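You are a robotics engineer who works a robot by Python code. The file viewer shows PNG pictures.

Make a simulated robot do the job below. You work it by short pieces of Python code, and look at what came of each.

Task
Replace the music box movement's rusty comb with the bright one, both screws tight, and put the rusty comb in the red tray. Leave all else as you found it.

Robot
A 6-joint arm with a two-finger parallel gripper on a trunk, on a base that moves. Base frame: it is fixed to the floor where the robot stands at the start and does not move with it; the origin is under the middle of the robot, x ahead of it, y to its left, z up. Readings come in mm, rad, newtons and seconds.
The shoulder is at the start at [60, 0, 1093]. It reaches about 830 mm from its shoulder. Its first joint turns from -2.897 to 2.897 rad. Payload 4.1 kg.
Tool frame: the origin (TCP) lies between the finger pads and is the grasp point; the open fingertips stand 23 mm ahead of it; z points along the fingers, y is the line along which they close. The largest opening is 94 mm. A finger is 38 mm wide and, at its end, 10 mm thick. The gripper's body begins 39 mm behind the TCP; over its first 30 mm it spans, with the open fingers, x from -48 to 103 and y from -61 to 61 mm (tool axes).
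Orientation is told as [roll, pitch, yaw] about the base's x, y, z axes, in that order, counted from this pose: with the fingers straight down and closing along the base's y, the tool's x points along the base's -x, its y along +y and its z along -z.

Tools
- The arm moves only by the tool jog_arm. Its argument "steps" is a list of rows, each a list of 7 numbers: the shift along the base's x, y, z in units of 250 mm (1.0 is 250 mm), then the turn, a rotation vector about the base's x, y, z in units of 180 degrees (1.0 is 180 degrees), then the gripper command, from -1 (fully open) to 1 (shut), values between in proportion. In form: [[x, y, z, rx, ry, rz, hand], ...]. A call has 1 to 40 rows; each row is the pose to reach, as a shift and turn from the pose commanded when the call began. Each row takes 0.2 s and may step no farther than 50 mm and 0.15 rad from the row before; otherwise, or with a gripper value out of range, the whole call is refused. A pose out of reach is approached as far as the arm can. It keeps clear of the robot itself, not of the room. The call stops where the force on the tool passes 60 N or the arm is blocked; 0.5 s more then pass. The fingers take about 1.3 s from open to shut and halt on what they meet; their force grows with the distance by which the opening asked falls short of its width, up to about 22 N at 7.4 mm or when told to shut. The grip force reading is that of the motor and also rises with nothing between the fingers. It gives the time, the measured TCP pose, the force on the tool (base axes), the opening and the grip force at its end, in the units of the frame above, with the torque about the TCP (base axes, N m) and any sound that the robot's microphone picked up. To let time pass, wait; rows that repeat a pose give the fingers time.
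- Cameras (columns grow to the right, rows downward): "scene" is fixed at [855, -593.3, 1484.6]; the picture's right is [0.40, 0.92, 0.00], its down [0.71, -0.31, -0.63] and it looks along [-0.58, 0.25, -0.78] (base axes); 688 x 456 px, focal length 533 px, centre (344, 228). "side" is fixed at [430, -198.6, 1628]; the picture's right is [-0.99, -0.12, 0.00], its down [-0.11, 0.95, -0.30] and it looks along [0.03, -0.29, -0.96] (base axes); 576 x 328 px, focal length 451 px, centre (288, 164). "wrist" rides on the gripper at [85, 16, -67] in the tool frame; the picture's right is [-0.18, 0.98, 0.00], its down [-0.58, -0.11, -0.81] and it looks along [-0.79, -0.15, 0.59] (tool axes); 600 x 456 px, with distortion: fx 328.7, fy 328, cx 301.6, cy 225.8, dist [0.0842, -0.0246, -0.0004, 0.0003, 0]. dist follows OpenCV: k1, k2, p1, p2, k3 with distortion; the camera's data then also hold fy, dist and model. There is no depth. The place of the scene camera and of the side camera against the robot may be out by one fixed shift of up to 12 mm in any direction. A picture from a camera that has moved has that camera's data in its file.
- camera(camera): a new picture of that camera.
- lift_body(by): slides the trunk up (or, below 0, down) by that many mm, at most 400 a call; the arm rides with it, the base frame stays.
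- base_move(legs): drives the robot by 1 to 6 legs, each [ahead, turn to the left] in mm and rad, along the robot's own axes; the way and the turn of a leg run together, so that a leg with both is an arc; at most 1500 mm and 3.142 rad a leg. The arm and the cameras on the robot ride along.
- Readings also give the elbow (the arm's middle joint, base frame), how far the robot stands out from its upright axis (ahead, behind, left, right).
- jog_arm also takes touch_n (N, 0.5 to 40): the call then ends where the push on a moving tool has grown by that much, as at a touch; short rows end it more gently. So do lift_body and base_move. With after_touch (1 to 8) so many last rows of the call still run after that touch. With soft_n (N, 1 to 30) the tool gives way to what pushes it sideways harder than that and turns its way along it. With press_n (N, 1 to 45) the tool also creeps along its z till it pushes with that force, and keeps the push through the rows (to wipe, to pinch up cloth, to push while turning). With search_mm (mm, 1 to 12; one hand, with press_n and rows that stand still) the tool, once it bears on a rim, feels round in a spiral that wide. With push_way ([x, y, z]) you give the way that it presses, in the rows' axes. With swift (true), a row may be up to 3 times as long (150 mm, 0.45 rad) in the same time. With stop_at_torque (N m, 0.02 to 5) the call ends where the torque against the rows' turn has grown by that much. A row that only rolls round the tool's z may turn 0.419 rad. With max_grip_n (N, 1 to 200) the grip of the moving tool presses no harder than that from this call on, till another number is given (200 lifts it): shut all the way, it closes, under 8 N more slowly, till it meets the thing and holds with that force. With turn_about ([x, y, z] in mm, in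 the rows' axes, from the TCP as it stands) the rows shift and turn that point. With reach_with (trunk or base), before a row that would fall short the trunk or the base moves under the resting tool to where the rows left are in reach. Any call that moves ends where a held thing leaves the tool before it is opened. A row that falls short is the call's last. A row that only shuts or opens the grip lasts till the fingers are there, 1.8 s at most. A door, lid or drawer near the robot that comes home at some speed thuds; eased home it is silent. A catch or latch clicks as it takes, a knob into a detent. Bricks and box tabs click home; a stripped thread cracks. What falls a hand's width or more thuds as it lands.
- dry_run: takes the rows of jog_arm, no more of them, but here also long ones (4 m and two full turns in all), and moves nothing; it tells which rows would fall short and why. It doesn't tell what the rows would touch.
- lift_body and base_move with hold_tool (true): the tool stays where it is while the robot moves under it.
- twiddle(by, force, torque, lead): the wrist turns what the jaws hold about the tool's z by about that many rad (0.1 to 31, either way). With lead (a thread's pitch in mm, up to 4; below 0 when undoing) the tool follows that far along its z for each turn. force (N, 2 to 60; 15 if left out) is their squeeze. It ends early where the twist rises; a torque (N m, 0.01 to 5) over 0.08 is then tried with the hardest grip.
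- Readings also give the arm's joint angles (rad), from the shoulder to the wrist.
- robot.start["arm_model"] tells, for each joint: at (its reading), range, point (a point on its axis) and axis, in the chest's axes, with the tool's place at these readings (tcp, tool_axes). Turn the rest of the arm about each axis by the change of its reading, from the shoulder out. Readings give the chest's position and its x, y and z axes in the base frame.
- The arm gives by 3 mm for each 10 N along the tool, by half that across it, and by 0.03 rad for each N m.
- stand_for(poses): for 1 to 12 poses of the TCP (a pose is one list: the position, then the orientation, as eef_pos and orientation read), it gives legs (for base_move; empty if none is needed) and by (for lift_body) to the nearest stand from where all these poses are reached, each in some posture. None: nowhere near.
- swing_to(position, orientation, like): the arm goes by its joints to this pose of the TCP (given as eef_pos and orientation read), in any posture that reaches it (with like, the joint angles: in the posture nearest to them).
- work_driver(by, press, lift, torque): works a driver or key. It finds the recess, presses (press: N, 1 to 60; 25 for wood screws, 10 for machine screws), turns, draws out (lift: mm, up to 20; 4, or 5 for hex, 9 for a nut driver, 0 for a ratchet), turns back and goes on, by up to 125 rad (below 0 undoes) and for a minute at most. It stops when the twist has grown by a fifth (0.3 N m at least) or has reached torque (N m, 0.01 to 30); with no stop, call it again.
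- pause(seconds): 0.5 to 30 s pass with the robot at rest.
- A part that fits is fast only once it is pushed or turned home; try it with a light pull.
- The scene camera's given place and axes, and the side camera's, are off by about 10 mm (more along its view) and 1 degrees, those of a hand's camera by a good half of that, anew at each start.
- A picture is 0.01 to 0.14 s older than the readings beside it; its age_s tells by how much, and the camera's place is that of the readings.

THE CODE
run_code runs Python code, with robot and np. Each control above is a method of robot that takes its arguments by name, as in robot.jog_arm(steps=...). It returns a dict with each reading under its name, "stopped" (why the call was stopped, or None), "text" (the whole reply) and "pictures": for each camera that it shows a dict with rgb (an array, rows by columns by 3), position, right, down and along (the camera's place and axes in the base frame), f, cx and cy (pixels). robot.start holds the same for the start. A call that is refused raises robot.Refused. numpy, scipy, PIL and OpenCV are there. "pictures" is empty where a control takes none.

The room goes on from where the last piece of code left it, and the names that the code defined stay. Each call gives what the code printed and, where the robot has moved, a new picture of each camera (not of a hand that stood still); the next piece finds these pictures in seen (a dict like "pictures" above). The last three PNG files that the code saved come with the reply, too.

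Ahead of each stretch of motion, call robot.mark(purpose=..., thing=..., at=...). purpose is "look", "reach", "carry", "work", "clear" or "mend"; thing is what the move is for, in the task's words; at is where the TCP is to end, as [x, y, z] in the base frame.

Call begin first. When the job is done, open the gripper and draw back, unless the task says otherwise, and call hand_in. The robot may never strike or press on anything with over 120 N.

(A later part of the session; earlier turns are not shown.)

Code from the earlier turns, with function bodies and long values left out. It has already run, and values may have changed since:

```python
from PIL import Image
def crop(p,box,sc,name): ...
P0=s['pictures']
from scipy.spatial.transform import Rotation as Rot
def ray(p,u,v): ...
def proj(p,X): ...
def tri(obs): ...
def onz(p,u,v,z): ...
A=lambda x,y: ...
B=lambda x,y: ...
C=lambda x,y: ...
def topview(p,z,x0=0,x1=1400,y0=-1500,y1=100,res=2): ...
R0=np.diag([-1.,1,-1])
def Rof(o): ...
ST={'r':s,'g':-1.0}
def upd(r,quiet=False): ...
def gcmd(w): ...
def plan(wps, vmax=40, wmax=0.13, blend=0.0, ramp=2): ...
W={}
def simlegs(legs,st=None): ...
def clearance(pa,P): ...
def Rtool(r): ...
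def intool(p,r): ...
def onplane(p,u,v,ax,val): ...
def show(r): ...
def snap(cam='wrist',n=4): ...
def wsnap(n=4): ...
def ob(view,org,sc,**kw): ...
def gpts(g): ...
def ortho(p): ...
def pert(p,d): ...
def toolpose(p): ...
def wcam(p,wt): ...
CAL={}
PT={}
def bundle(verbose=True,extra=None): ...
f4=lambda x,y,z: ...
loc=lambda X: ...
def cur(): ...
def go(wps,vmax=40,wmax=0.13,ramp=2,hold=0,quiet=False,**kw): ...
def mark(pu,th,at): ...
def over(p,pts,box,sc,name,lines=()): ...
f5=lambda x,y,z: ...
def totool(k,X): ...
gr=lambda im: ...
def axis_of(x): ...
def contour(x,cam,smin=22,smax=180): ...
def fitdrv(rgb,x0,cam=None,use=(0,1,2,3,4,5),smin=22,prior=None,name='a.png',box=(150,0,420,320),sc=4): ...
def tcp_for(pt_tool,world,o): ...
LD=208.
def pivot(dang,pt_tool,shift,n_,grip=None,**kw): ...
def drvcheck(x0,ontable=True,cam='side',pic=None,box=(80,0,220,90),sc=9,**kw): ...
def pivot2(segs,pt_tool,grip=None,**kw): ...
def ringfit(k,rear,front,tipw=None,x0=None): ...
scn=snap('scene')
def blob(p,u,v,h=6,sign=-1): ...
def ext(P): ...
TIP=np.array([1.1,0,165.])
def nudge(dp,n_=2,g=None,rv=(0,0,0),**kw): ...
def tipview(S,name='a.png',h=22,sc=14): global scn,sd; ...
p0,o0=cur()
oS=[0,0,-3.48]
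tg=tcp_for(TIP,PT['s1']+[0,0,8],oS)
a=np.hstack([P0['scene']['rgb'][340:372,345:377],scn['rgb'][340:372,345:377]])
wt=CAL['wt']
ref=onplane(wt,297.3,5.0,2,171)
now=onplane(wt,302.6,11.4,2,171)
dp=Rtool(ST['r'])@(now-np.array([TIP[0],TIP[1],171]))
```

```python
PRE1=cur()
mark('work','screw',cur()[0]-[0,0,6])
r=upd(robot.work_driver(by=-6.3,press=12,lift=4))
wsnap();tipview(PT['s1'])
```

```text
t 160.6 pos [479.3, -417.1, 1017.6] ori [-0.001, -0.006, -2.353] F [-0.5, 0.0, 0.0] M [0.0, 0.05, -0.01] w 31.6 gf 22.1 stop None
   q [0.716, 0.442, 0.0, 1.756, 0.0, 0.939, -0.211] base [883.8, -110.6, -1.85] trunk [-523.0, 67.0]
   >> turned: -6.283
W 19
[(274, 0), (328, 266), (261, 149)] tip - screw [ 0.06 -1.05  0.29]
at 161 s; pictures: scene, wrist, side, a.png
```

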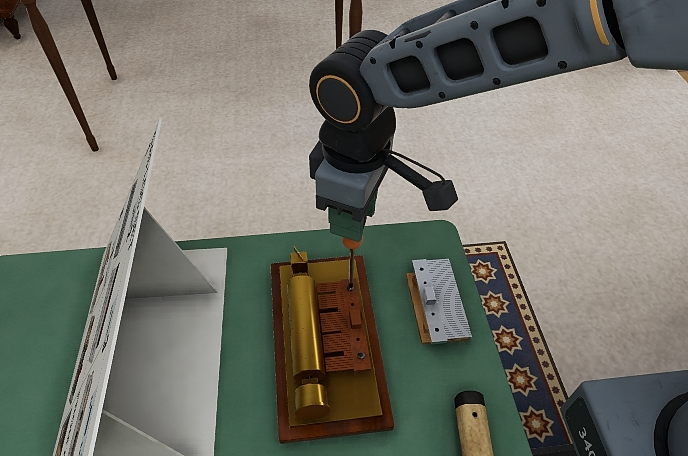

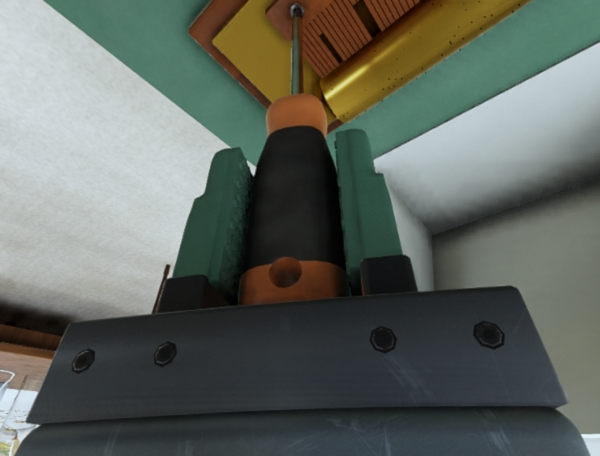

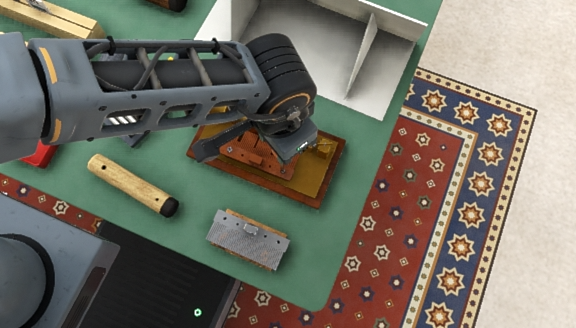

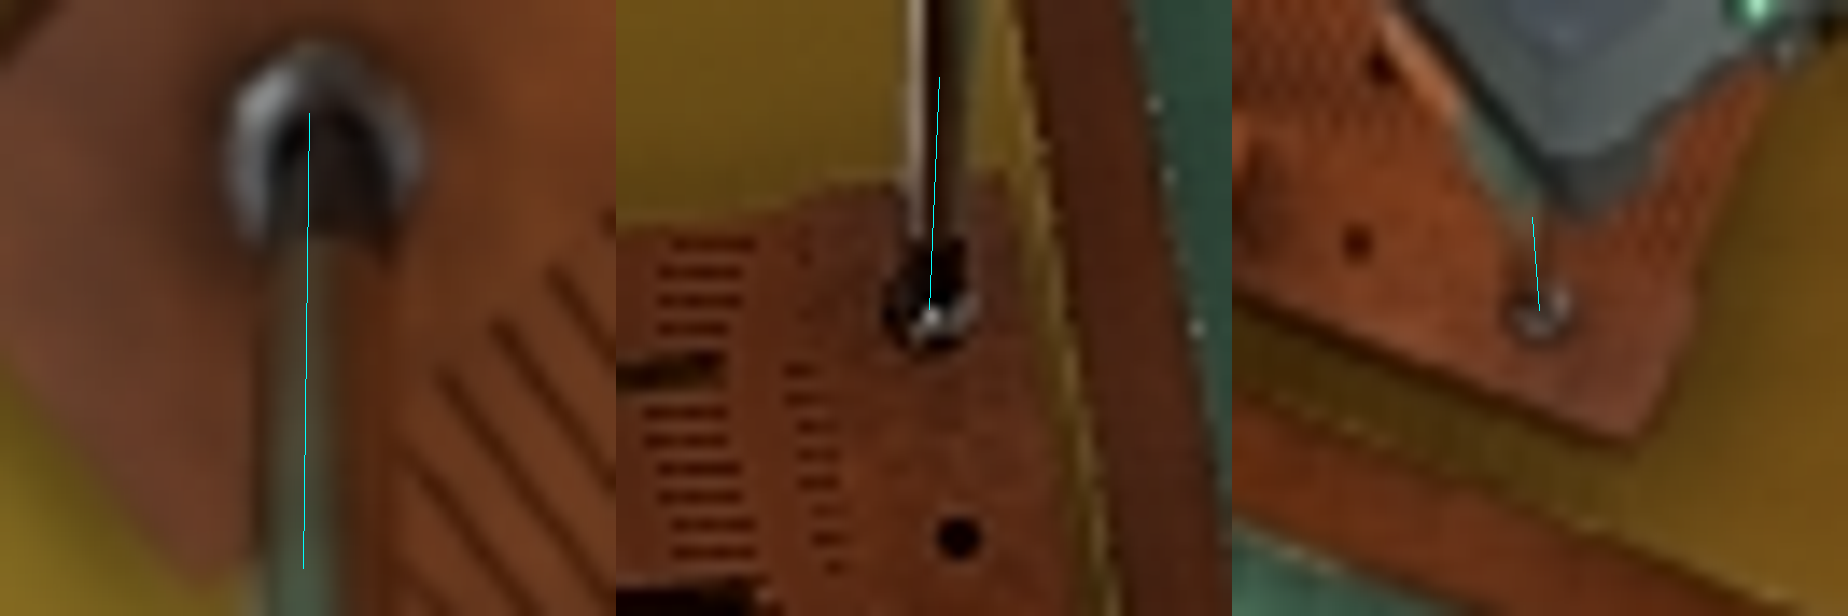

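```python
ST['yaw']=-2.353
eD=PT['s2']-PT['s1'];eD[2]=0;eD/=np.linalg.norm(eD);eN=np.array([-eD[1],eD[0],0]);yawM=np.arctan2(eD[1],eD[0]);print(eD,yawM)
tl=lambda X:np.array([X@eD,X@eN,X[2]]);fl=lambda a,b,z:a*eD+b*eN+np.array([0,0,z])
cs=CAL['scene'];fa=lambda x,y,z:tl(onz(cs,250+x/6,220+y/6,z))
print('wood edge',tl(PT['wood1']),fa(866,1236,816),'stand',fa(1030,737,804),fa(936,320,804),'log cap',fa(1227,1080,816),fa(1275,1410,816),fa(1310,1022,816))
print('slide rack corner',tl(onz(CAL['side'],925/7,1020/7,810)),'screws',tl(PT['s1']),tl(PT['s2']),'bright',tl(PT['h1']),tl(PT['h4']))
Tp=fl(575,-203,800);PV=np.array([0,0,5.])
def laypath(Tp,e,yaw,b0=0.4,b1=0.05,zend=824.5,L=160,n_=8):
    ph1=np.arccos((zend-5-Tp[2])/L);out=[]
    for f in np.linspace(0,1,n_+1):
        ph=b0+(ph1-b0)*f;o=[0,b0+(b1-b0)*f,yaw]
        out.append((tcp_for(PV,Tp+L*(np.sin(ph)*e+np.array([0,0,np.cos(ph)])),o),o,None))
    return out
lp=laypath(Tp,eD,yawM);print(lp[0],lp[-1])
p0,o0=cur()
wp=[(p0+[0,0,22],None,None),(lp[0][0]+[0,0,72],lp[0][1],None),(lp[0][0]+[0,0,6],None,None)]
print(robot.dry_run(steps=plan(wp+lp,ramp=0))['text'])
over({**cs,'rgb':P0['scene']['rgb']},[Tp],(280,240,520,456),5,'a.png',[[fl(575,-203,801),fl(680,-203,810)],[fl(680,-217,812),fl(783,-220,815),fl(783,-186,815),fl(680,-189,812)],[fl(716,-238,816),fl(754,-238,816),fl(754,-168,816),fl(716,-168,816),fl(716,-238,816)]])
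```

```text
[ 0.96 -0.27  0.  ] -0.2743843094576439
wood edge [ 492.17 -239.76  816.27] [ 758.97 -238.72  816.  ] stand [ 644.98 -177.41  804.  ] [ 525.57 -175.77  804.  ] log cap [ 735.36 -155.99  816.  ] [ 802.66 -163.8   816.  ] [ 724.87 -134.81  816.  ]
slide rack corner [ 862.84 -216.41  810.  ] screws [ 573.92 -270.19  851.14] [ 677.62 -270.19  851.14] bright [ 534.29 -155.93  824.64] [ 638.03 -157.17  824.59]
(array([ 560.34, -368.61,  951.98]), [0, np.float64(0.4), np.float64(-0.2743843094576439)], None) (array([ 651.59, -394.3 ,  824.49]), [0, np.float64(0.04999999999999999), np.float64(-0.2743843094576439)], None)
every row is in reach
at 161 s; pictures: scene, wrist, side, a.png
```

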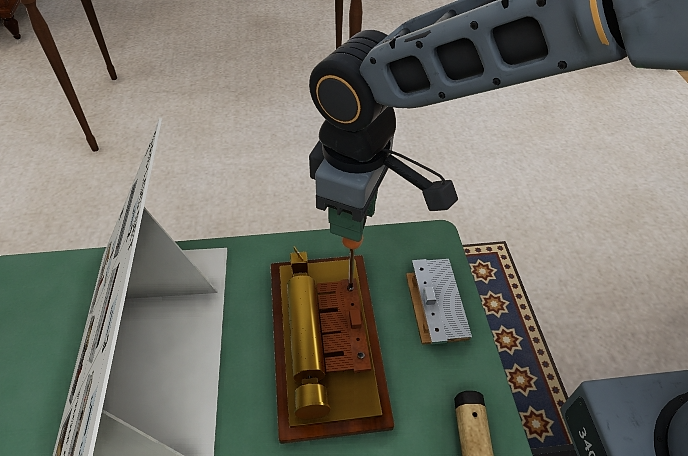

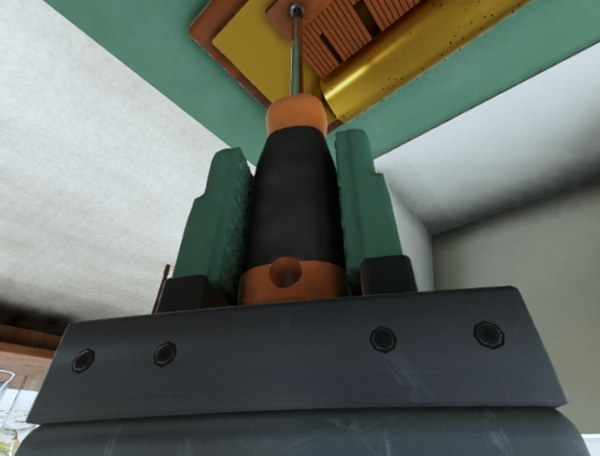

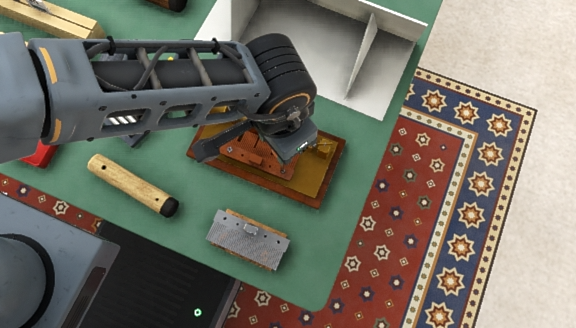

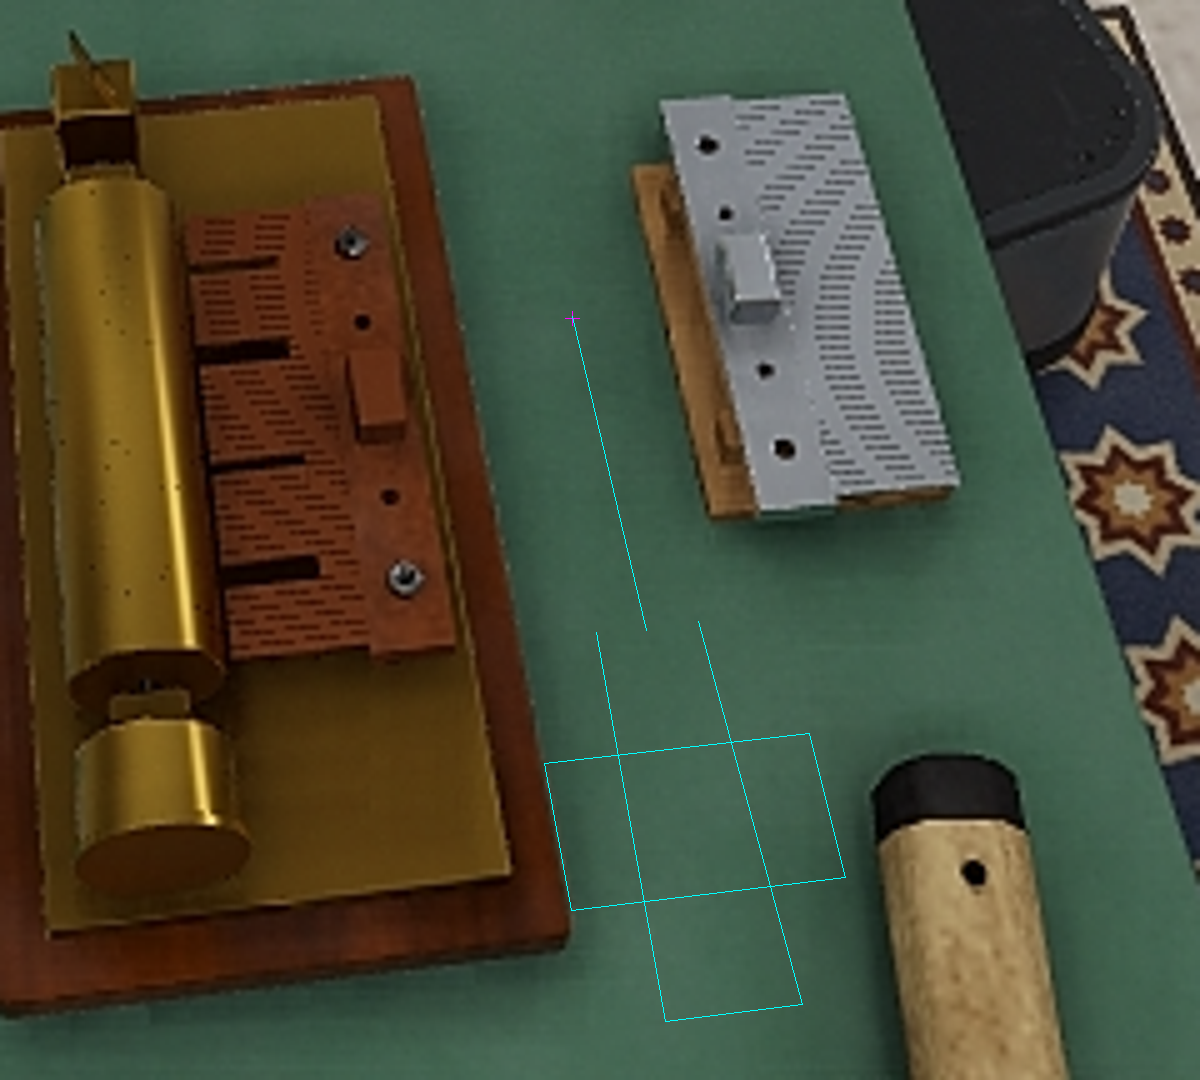

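```python
Tp=fl(575,-199,800);lp=laypath(Tp,eD,yawM)
wp=[(p0+[0,0,22],None,None),(lp[0][0]+[0,0,72],lp[0][1],None),(lp[0][0]+[0,0,5],None,None)]
mark('carry','screwdriver',lp[-1][0])
r=go(wp,vmax=22,wmax=0.14,ramp=1.5)
wsnap();tipview(Tp,h=40,sc=8)
a=np.hstack([P0['scene']['rgb'][272:304,334:366],scn['rgb'][272:304,334:366]]);Image.fromarray(a).resize((1280,640),Image.BICUBIC).save('b.png')
```

```text
t 165.2 pos [560.0, -366.3, 955.9] ori [-0.001, 0.392, -0.283] F [-0.8, -0.2, -0.5] M [-0.02, -0.01, -0.01] w 31.6 gf 21.8 stop None
   q [0.555, 0.265, 0.0, 2.321, -0.798, 0.468, -1.421] base [883.8, -110.6, -1.85] trunk [-523.0, 67.0]
   >> joints allow a turn about the tool's z of: [4.363, -1.571]
W 20
[(261, 0), (357, 263), (228, 173)] tip - screw [-1.01 -1.49  4.2 ]
at 165 s; pictures: scene, wrist, side, a.png, b.png
```

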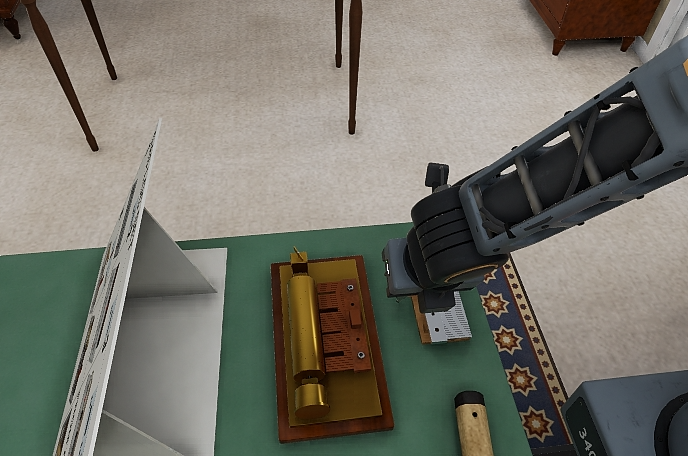

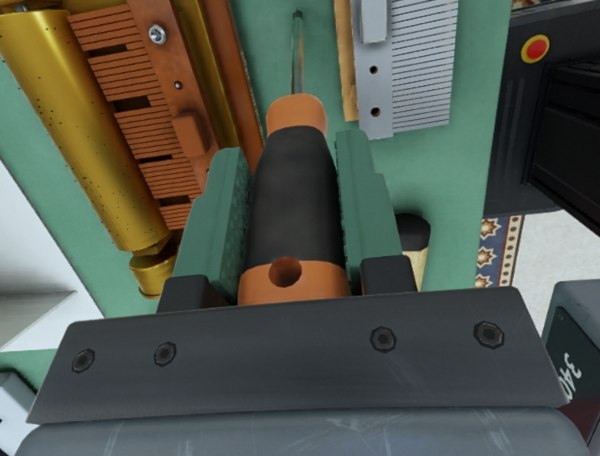

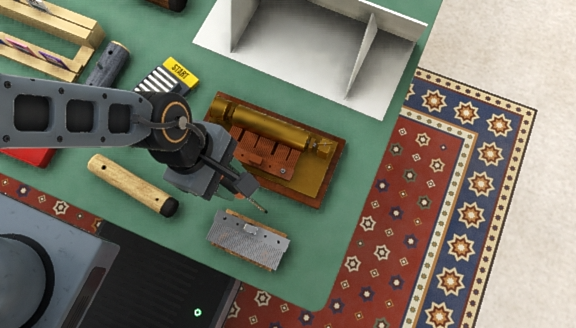

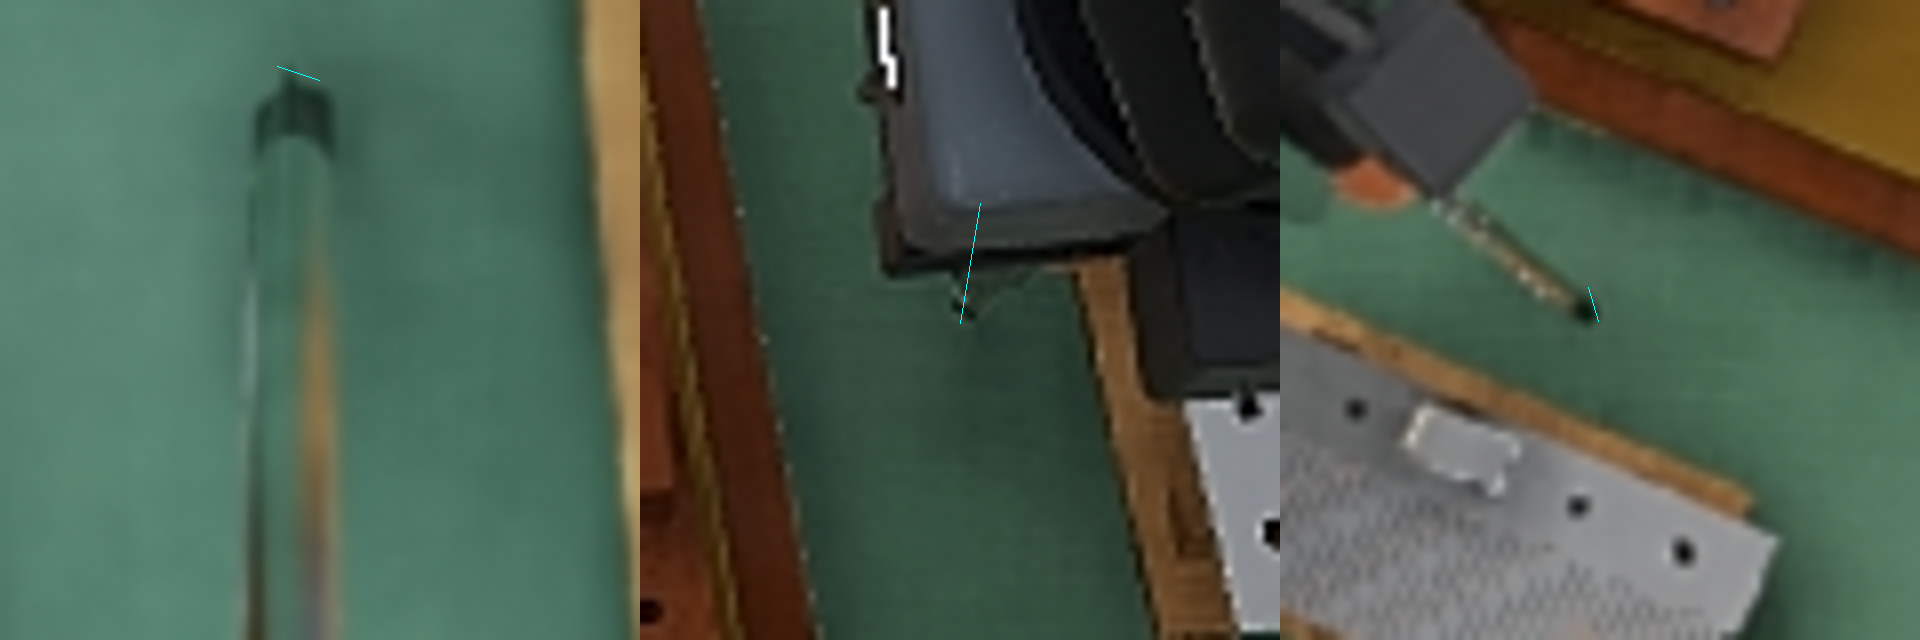

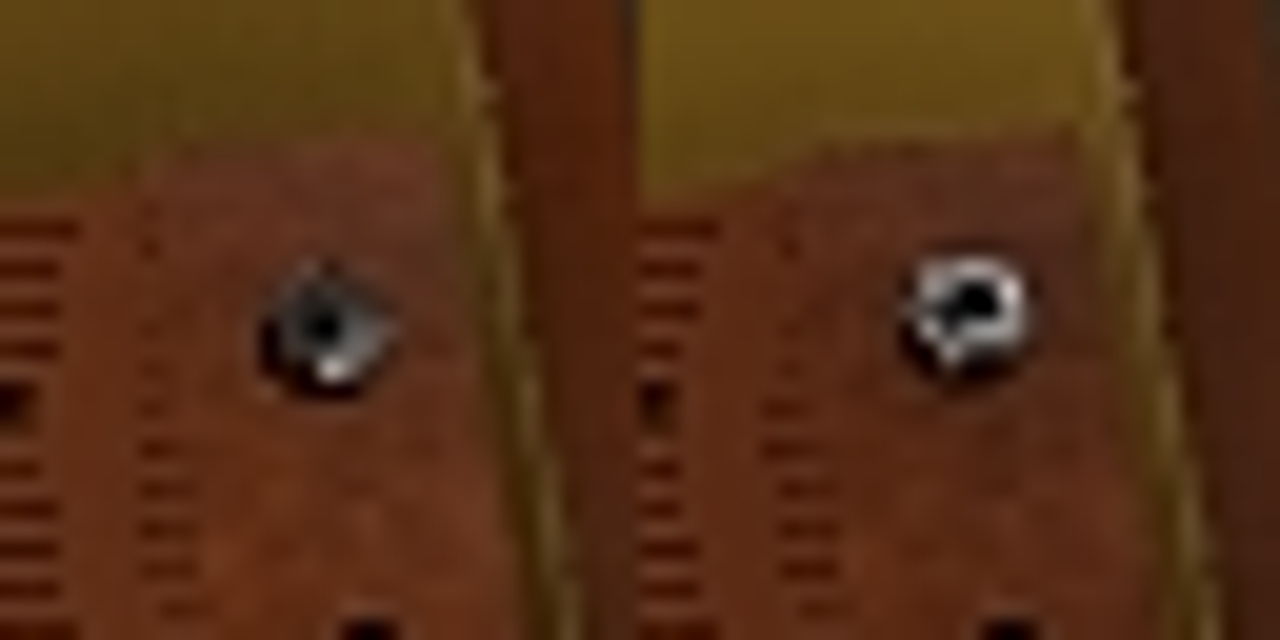

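```python
lp=laypath(Tp,eD,yawM,zend=826)
r=go(lp,vmax=13,wmax=0.1,ramp=2.5,max_grip_n=6)
wsnap();R,t=toolpose(W[max(W)]);print(tl(t),tl(cur()[0]))
```

```text
t 168.7 pos [653.6, -388.5, 826.9] ori [-0.005, 0.057, -0.269] F [-0.1, -0.2, 0.6] M [0.02, 0.07, 0.02] w 32.0 gf 7.8 stop None
   q [0.454, 0.616, 0.0, 2.36, -0.351, 0.145, -1.688] base [883.8, -110.6, -1.85] trunk [-523.0, 67.0]
   >> joints allow a turn about the tool's z of: [4.712, -1.222]
W 21
[ 735.75 -194.87  826.97] [ 734.42 -196.87  826.9 ]
at 169 s; pictures: scene, wrist, side
```

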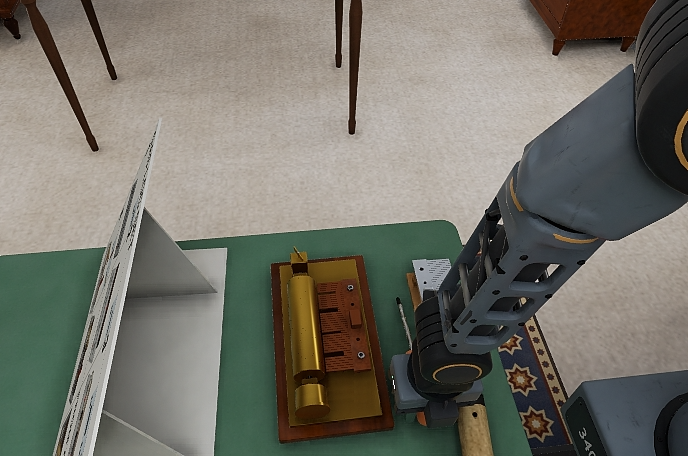

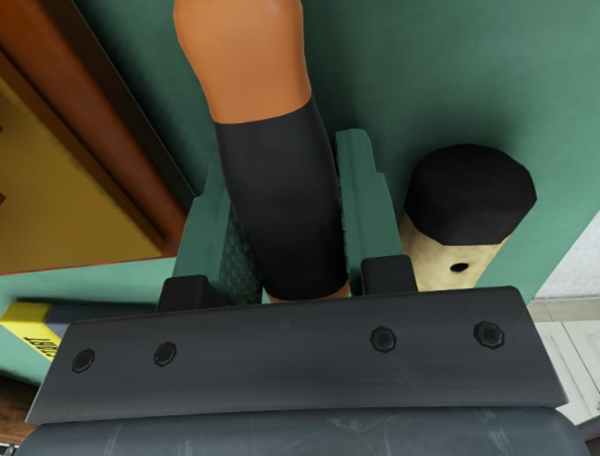

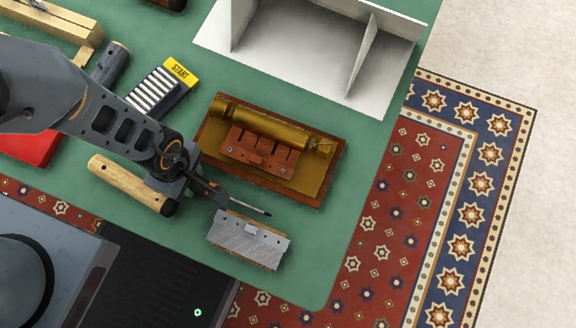

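```python
tipW=tri([(CAL['scene'],398,298),(CAL['side'],271,215.5)])[0];print(tl(tipW))
R,t=toolpose(W[21]);tt=R.T@(tipW-t);a=tt-np.array([0,0,0.]);a/=np.linalg.norm(a)
xd=np.r_[tt-LD*a,np.arctan2(a[0],a[2]),0]
x=ringfit(21,None,(((214-150)*4,121*4),((312-150)*4,95*4)),tipW)
xd=fitdrv(W[21]['rgb'],x,use=(0,2,5),smin=62,prior=lambda x:list((t+R@(x[:3]+LD*axis_of(x))-tipW)/6)*6)
print([tl(t+R@(xd[:3]+s_*axis_of(xd))) for s_ in(0,50,95)])
```

```text
[ 567.55 -196.62  802.97]
butt [-36.38   0.17  -9.25] [77.97 -0.4 ] s17 [-19.75   0.05  -5.7 ] at z=0 [ 7.01 -0.14  0.  ] res [ 0.01 -0.04  0.    0.05 -0.23 -0.11  0.01]
butt [-33.51  -0.32 -13.54] deg [76.31  0.58] s15 [-18.94  -0.17  -9.99] tip [168.57   1.79  35.68] n 36 med 0.35
code17:23: RuntimeWarning: invalid value encountered in cast
  f=lambda X:((np.atleast_2d(proj(p,np.array(X,float)))-box[:2])*sc).round().astype(np.int32)
[array([ 770.02, -194.98,  838.47]), array([ 720.82, -194.75,  829.58]), array([ 676.53, -194.55,  821.59])]
at 169 s; pictures: a.png
```

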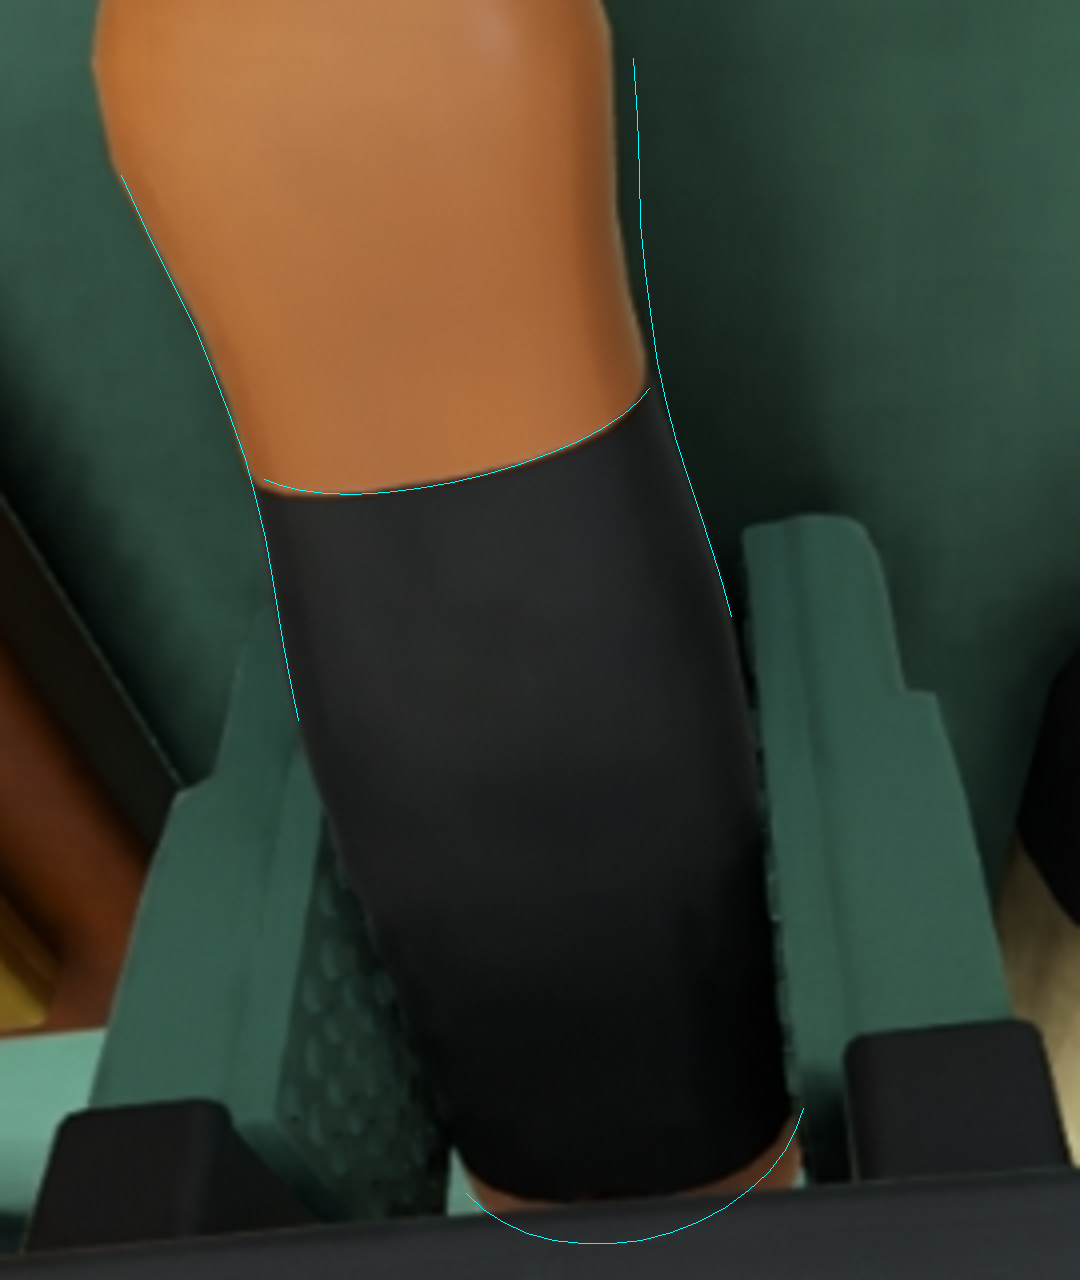

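```python
mark('carry','screwdriver',cur()[0]+[0,0,-2.5])
q=[*((-2*eN+[0,0,-2.5])/250),0,0,0]
rows=[q+[1.0]]*5+[q+[gcmd(35.5)]]*2+[q+[gcmd(41)]]
r=upd(robot.jog_arm(steps=[[float(v) for v in a] for a in rows],max_grip_n=1));ST['g']=gcmd(41)
wsnap()
```

```text
t 170.8 pos [654.1, -390.4, 824.8] ori [-0.005, 0.057, -0.271] F [0.4, 0.6, -0.6] M [-0.02, 0.03, 0.01] w 40.4 gf 0.1 stop None
   q [0.45, 0.625, 0.0, 2.351, -0.351, 0.145, -1.682] base [883.8, -110.6, -1.85] trunk [-523.0, 67.0]
   >> mean force: [0.03, -0.03, -0.24] | joints allow a turn about the tool's z of: [4.712, -1.396]
W 22
at 171 s; pictures: scene, wrist, side
```

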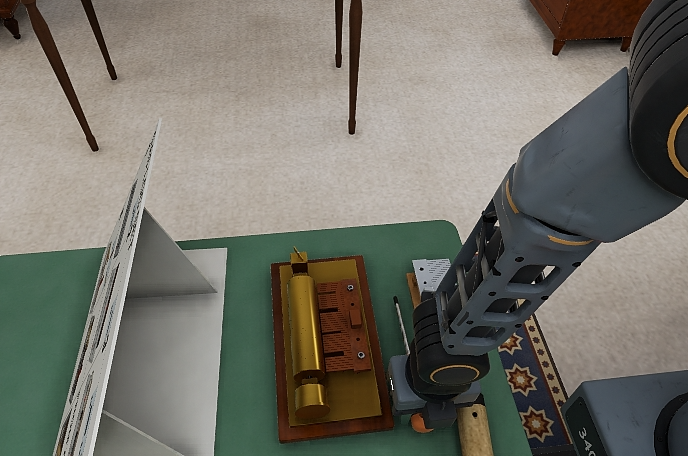

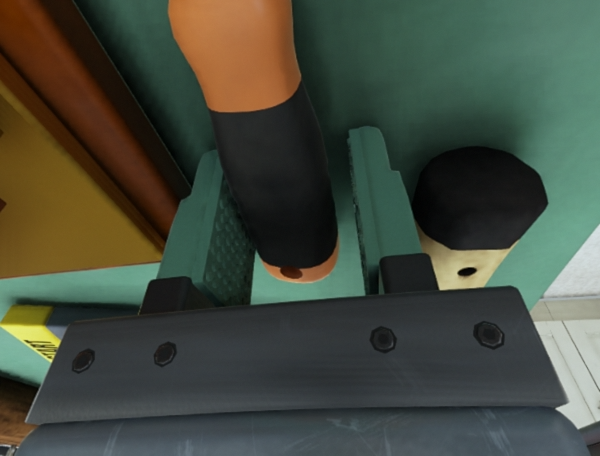

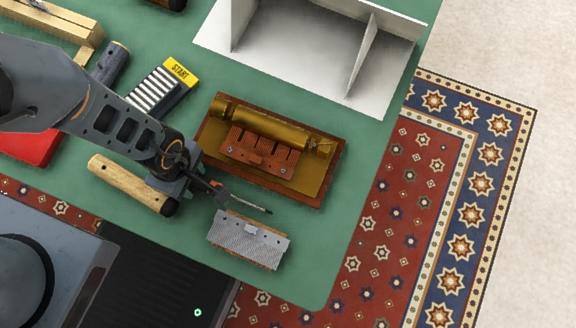

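```python
p0,o0=cur();yawS=yawM-np.pi/2
tg=np.r_[PT['s2'][:2],886]
mark('reach','screw',[*tg[:2],872])
r=go([(p0+[0,0,42],None,None),(p0+[-12,-5,80],[0,0,yawM-0.5],gcmd(30)),(tg+[0,0,15],[0,0,yawS],gcmd(18)),(tg,None,None)],vmax=22,ramp=1.5,max_grip_n=200)
wsnap()
def wv(pts=(),box=(200,60,400,240),sc=6,name='a.png',toolpts=()):
    k=max(W);R,t=toolpose(W[k]);p=wcam(W[k],CAL['wt'])
    over(p,list(pts)+[t+R@np.array(q,float) for q in toolpts],box,sc,name);print('cam-tool',t,Rot.from_matrix(R@R0).as_euler('xyz').round(4).tolist())
wv([PT['s2']+[0,0,.8],PT['p2']],box=(100,0,500,320),sc=4)
```

```text
t 174.6 pos [578.0, -445.5, 886.2] ori [0.001, -0.004, -1.846] F [-0.1, -0.3, -0.1] M [-0.01, -0.01, 0.02] w 18.5 gf 0.0 stop None
   q [0.525, 0.578, 0.0, 2.044, 0.007, 0.517, -0.538] base [883.8, -110.6, -1.85] trunk [-523.0, 67.0]
   >> joints allow a turn about the tool's z of: [3.491, -2.443]
W 23
cam-tool [ 578.19 -443.52  886.17] [0.002, -0.0045, -1.8463]
at 175 s; pictures: scene, wrist, side, a.png
```

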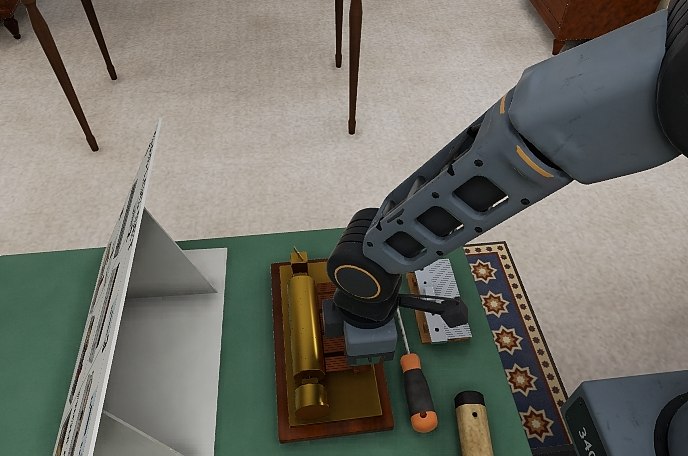

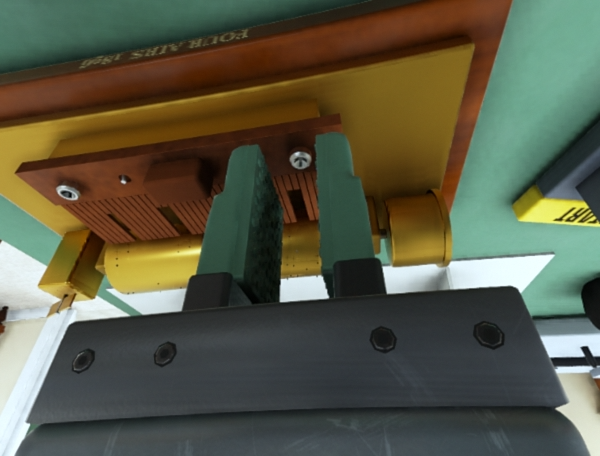

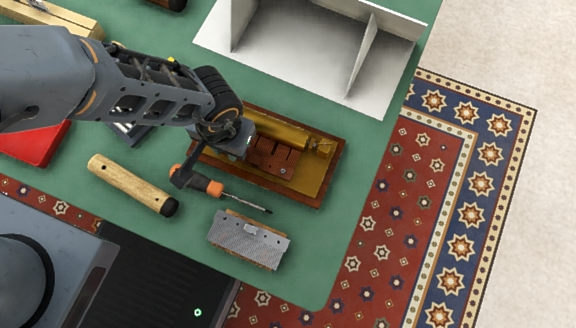

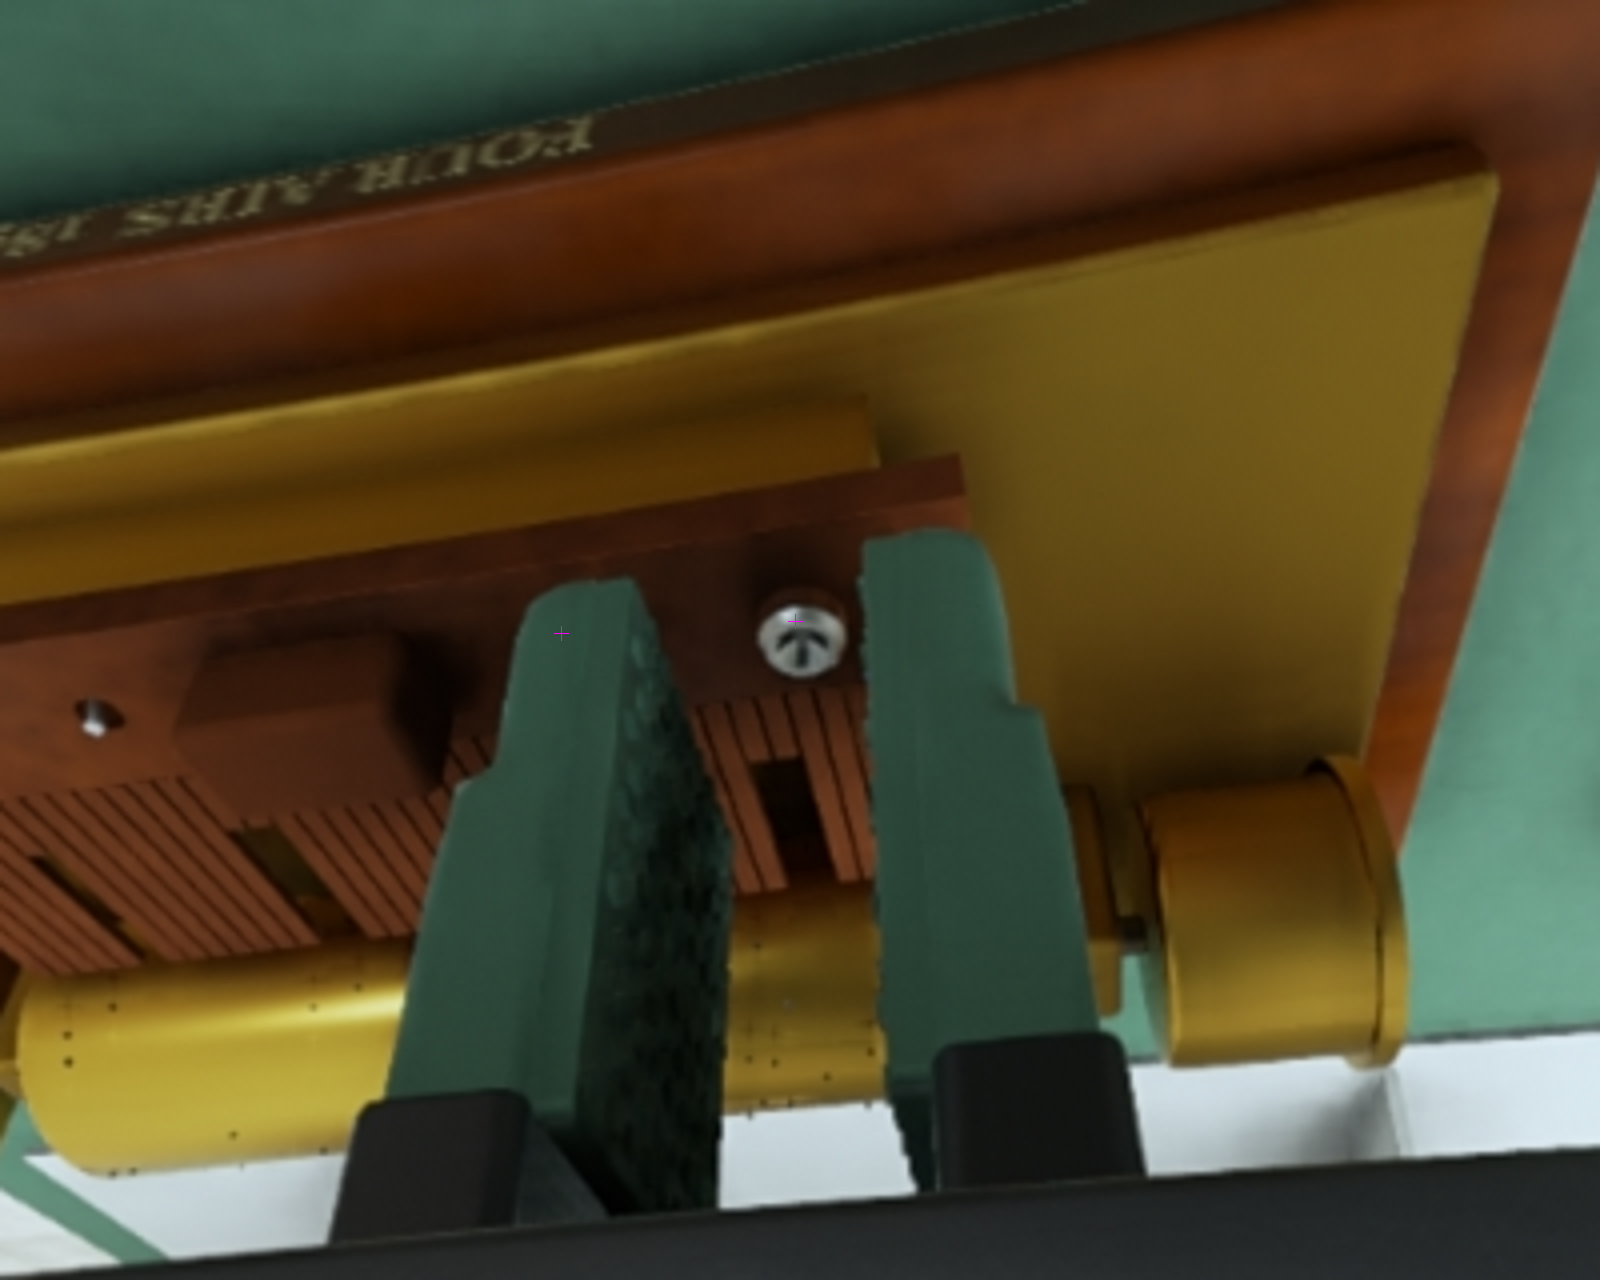

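```python
def multi(items,name='a.png',h=20,sc=15,gain=1.0):
    ims=[];org=[]
    for p,u,v in items:
        x0,y0=int(u)-h,max(int(v)-h,0);org.append((x0,y0))
        a=np.array(Image.fromarray(p['rgb']).crop((x0,y0,x0+2*h,y0+2*h)).resize((2*h*sc,2*h*sc),Image.BICUBIC))
        ims.append((255*(a/255.)**(1/gain)).astype(np.uint8))
    Image.fromarray(np.hstack(ims)).save(name);print(org)
multi([(W[23],301,158),(W[23],124,179),(W[23],68,192)],gain=1.5)
multi([(W[20],157,35),(W[20],178,85),(W[14],309,47)],'b.png',gain=1.5)
crop(W[23],(0,80,360,260),5,'c.png')
```

```text
[(281, 138), (104, 159), (48, 172)]
[(137, 15), (158, 65), (289, 27)]
at 175 s; pictures: a.png, b.png, c.png
```

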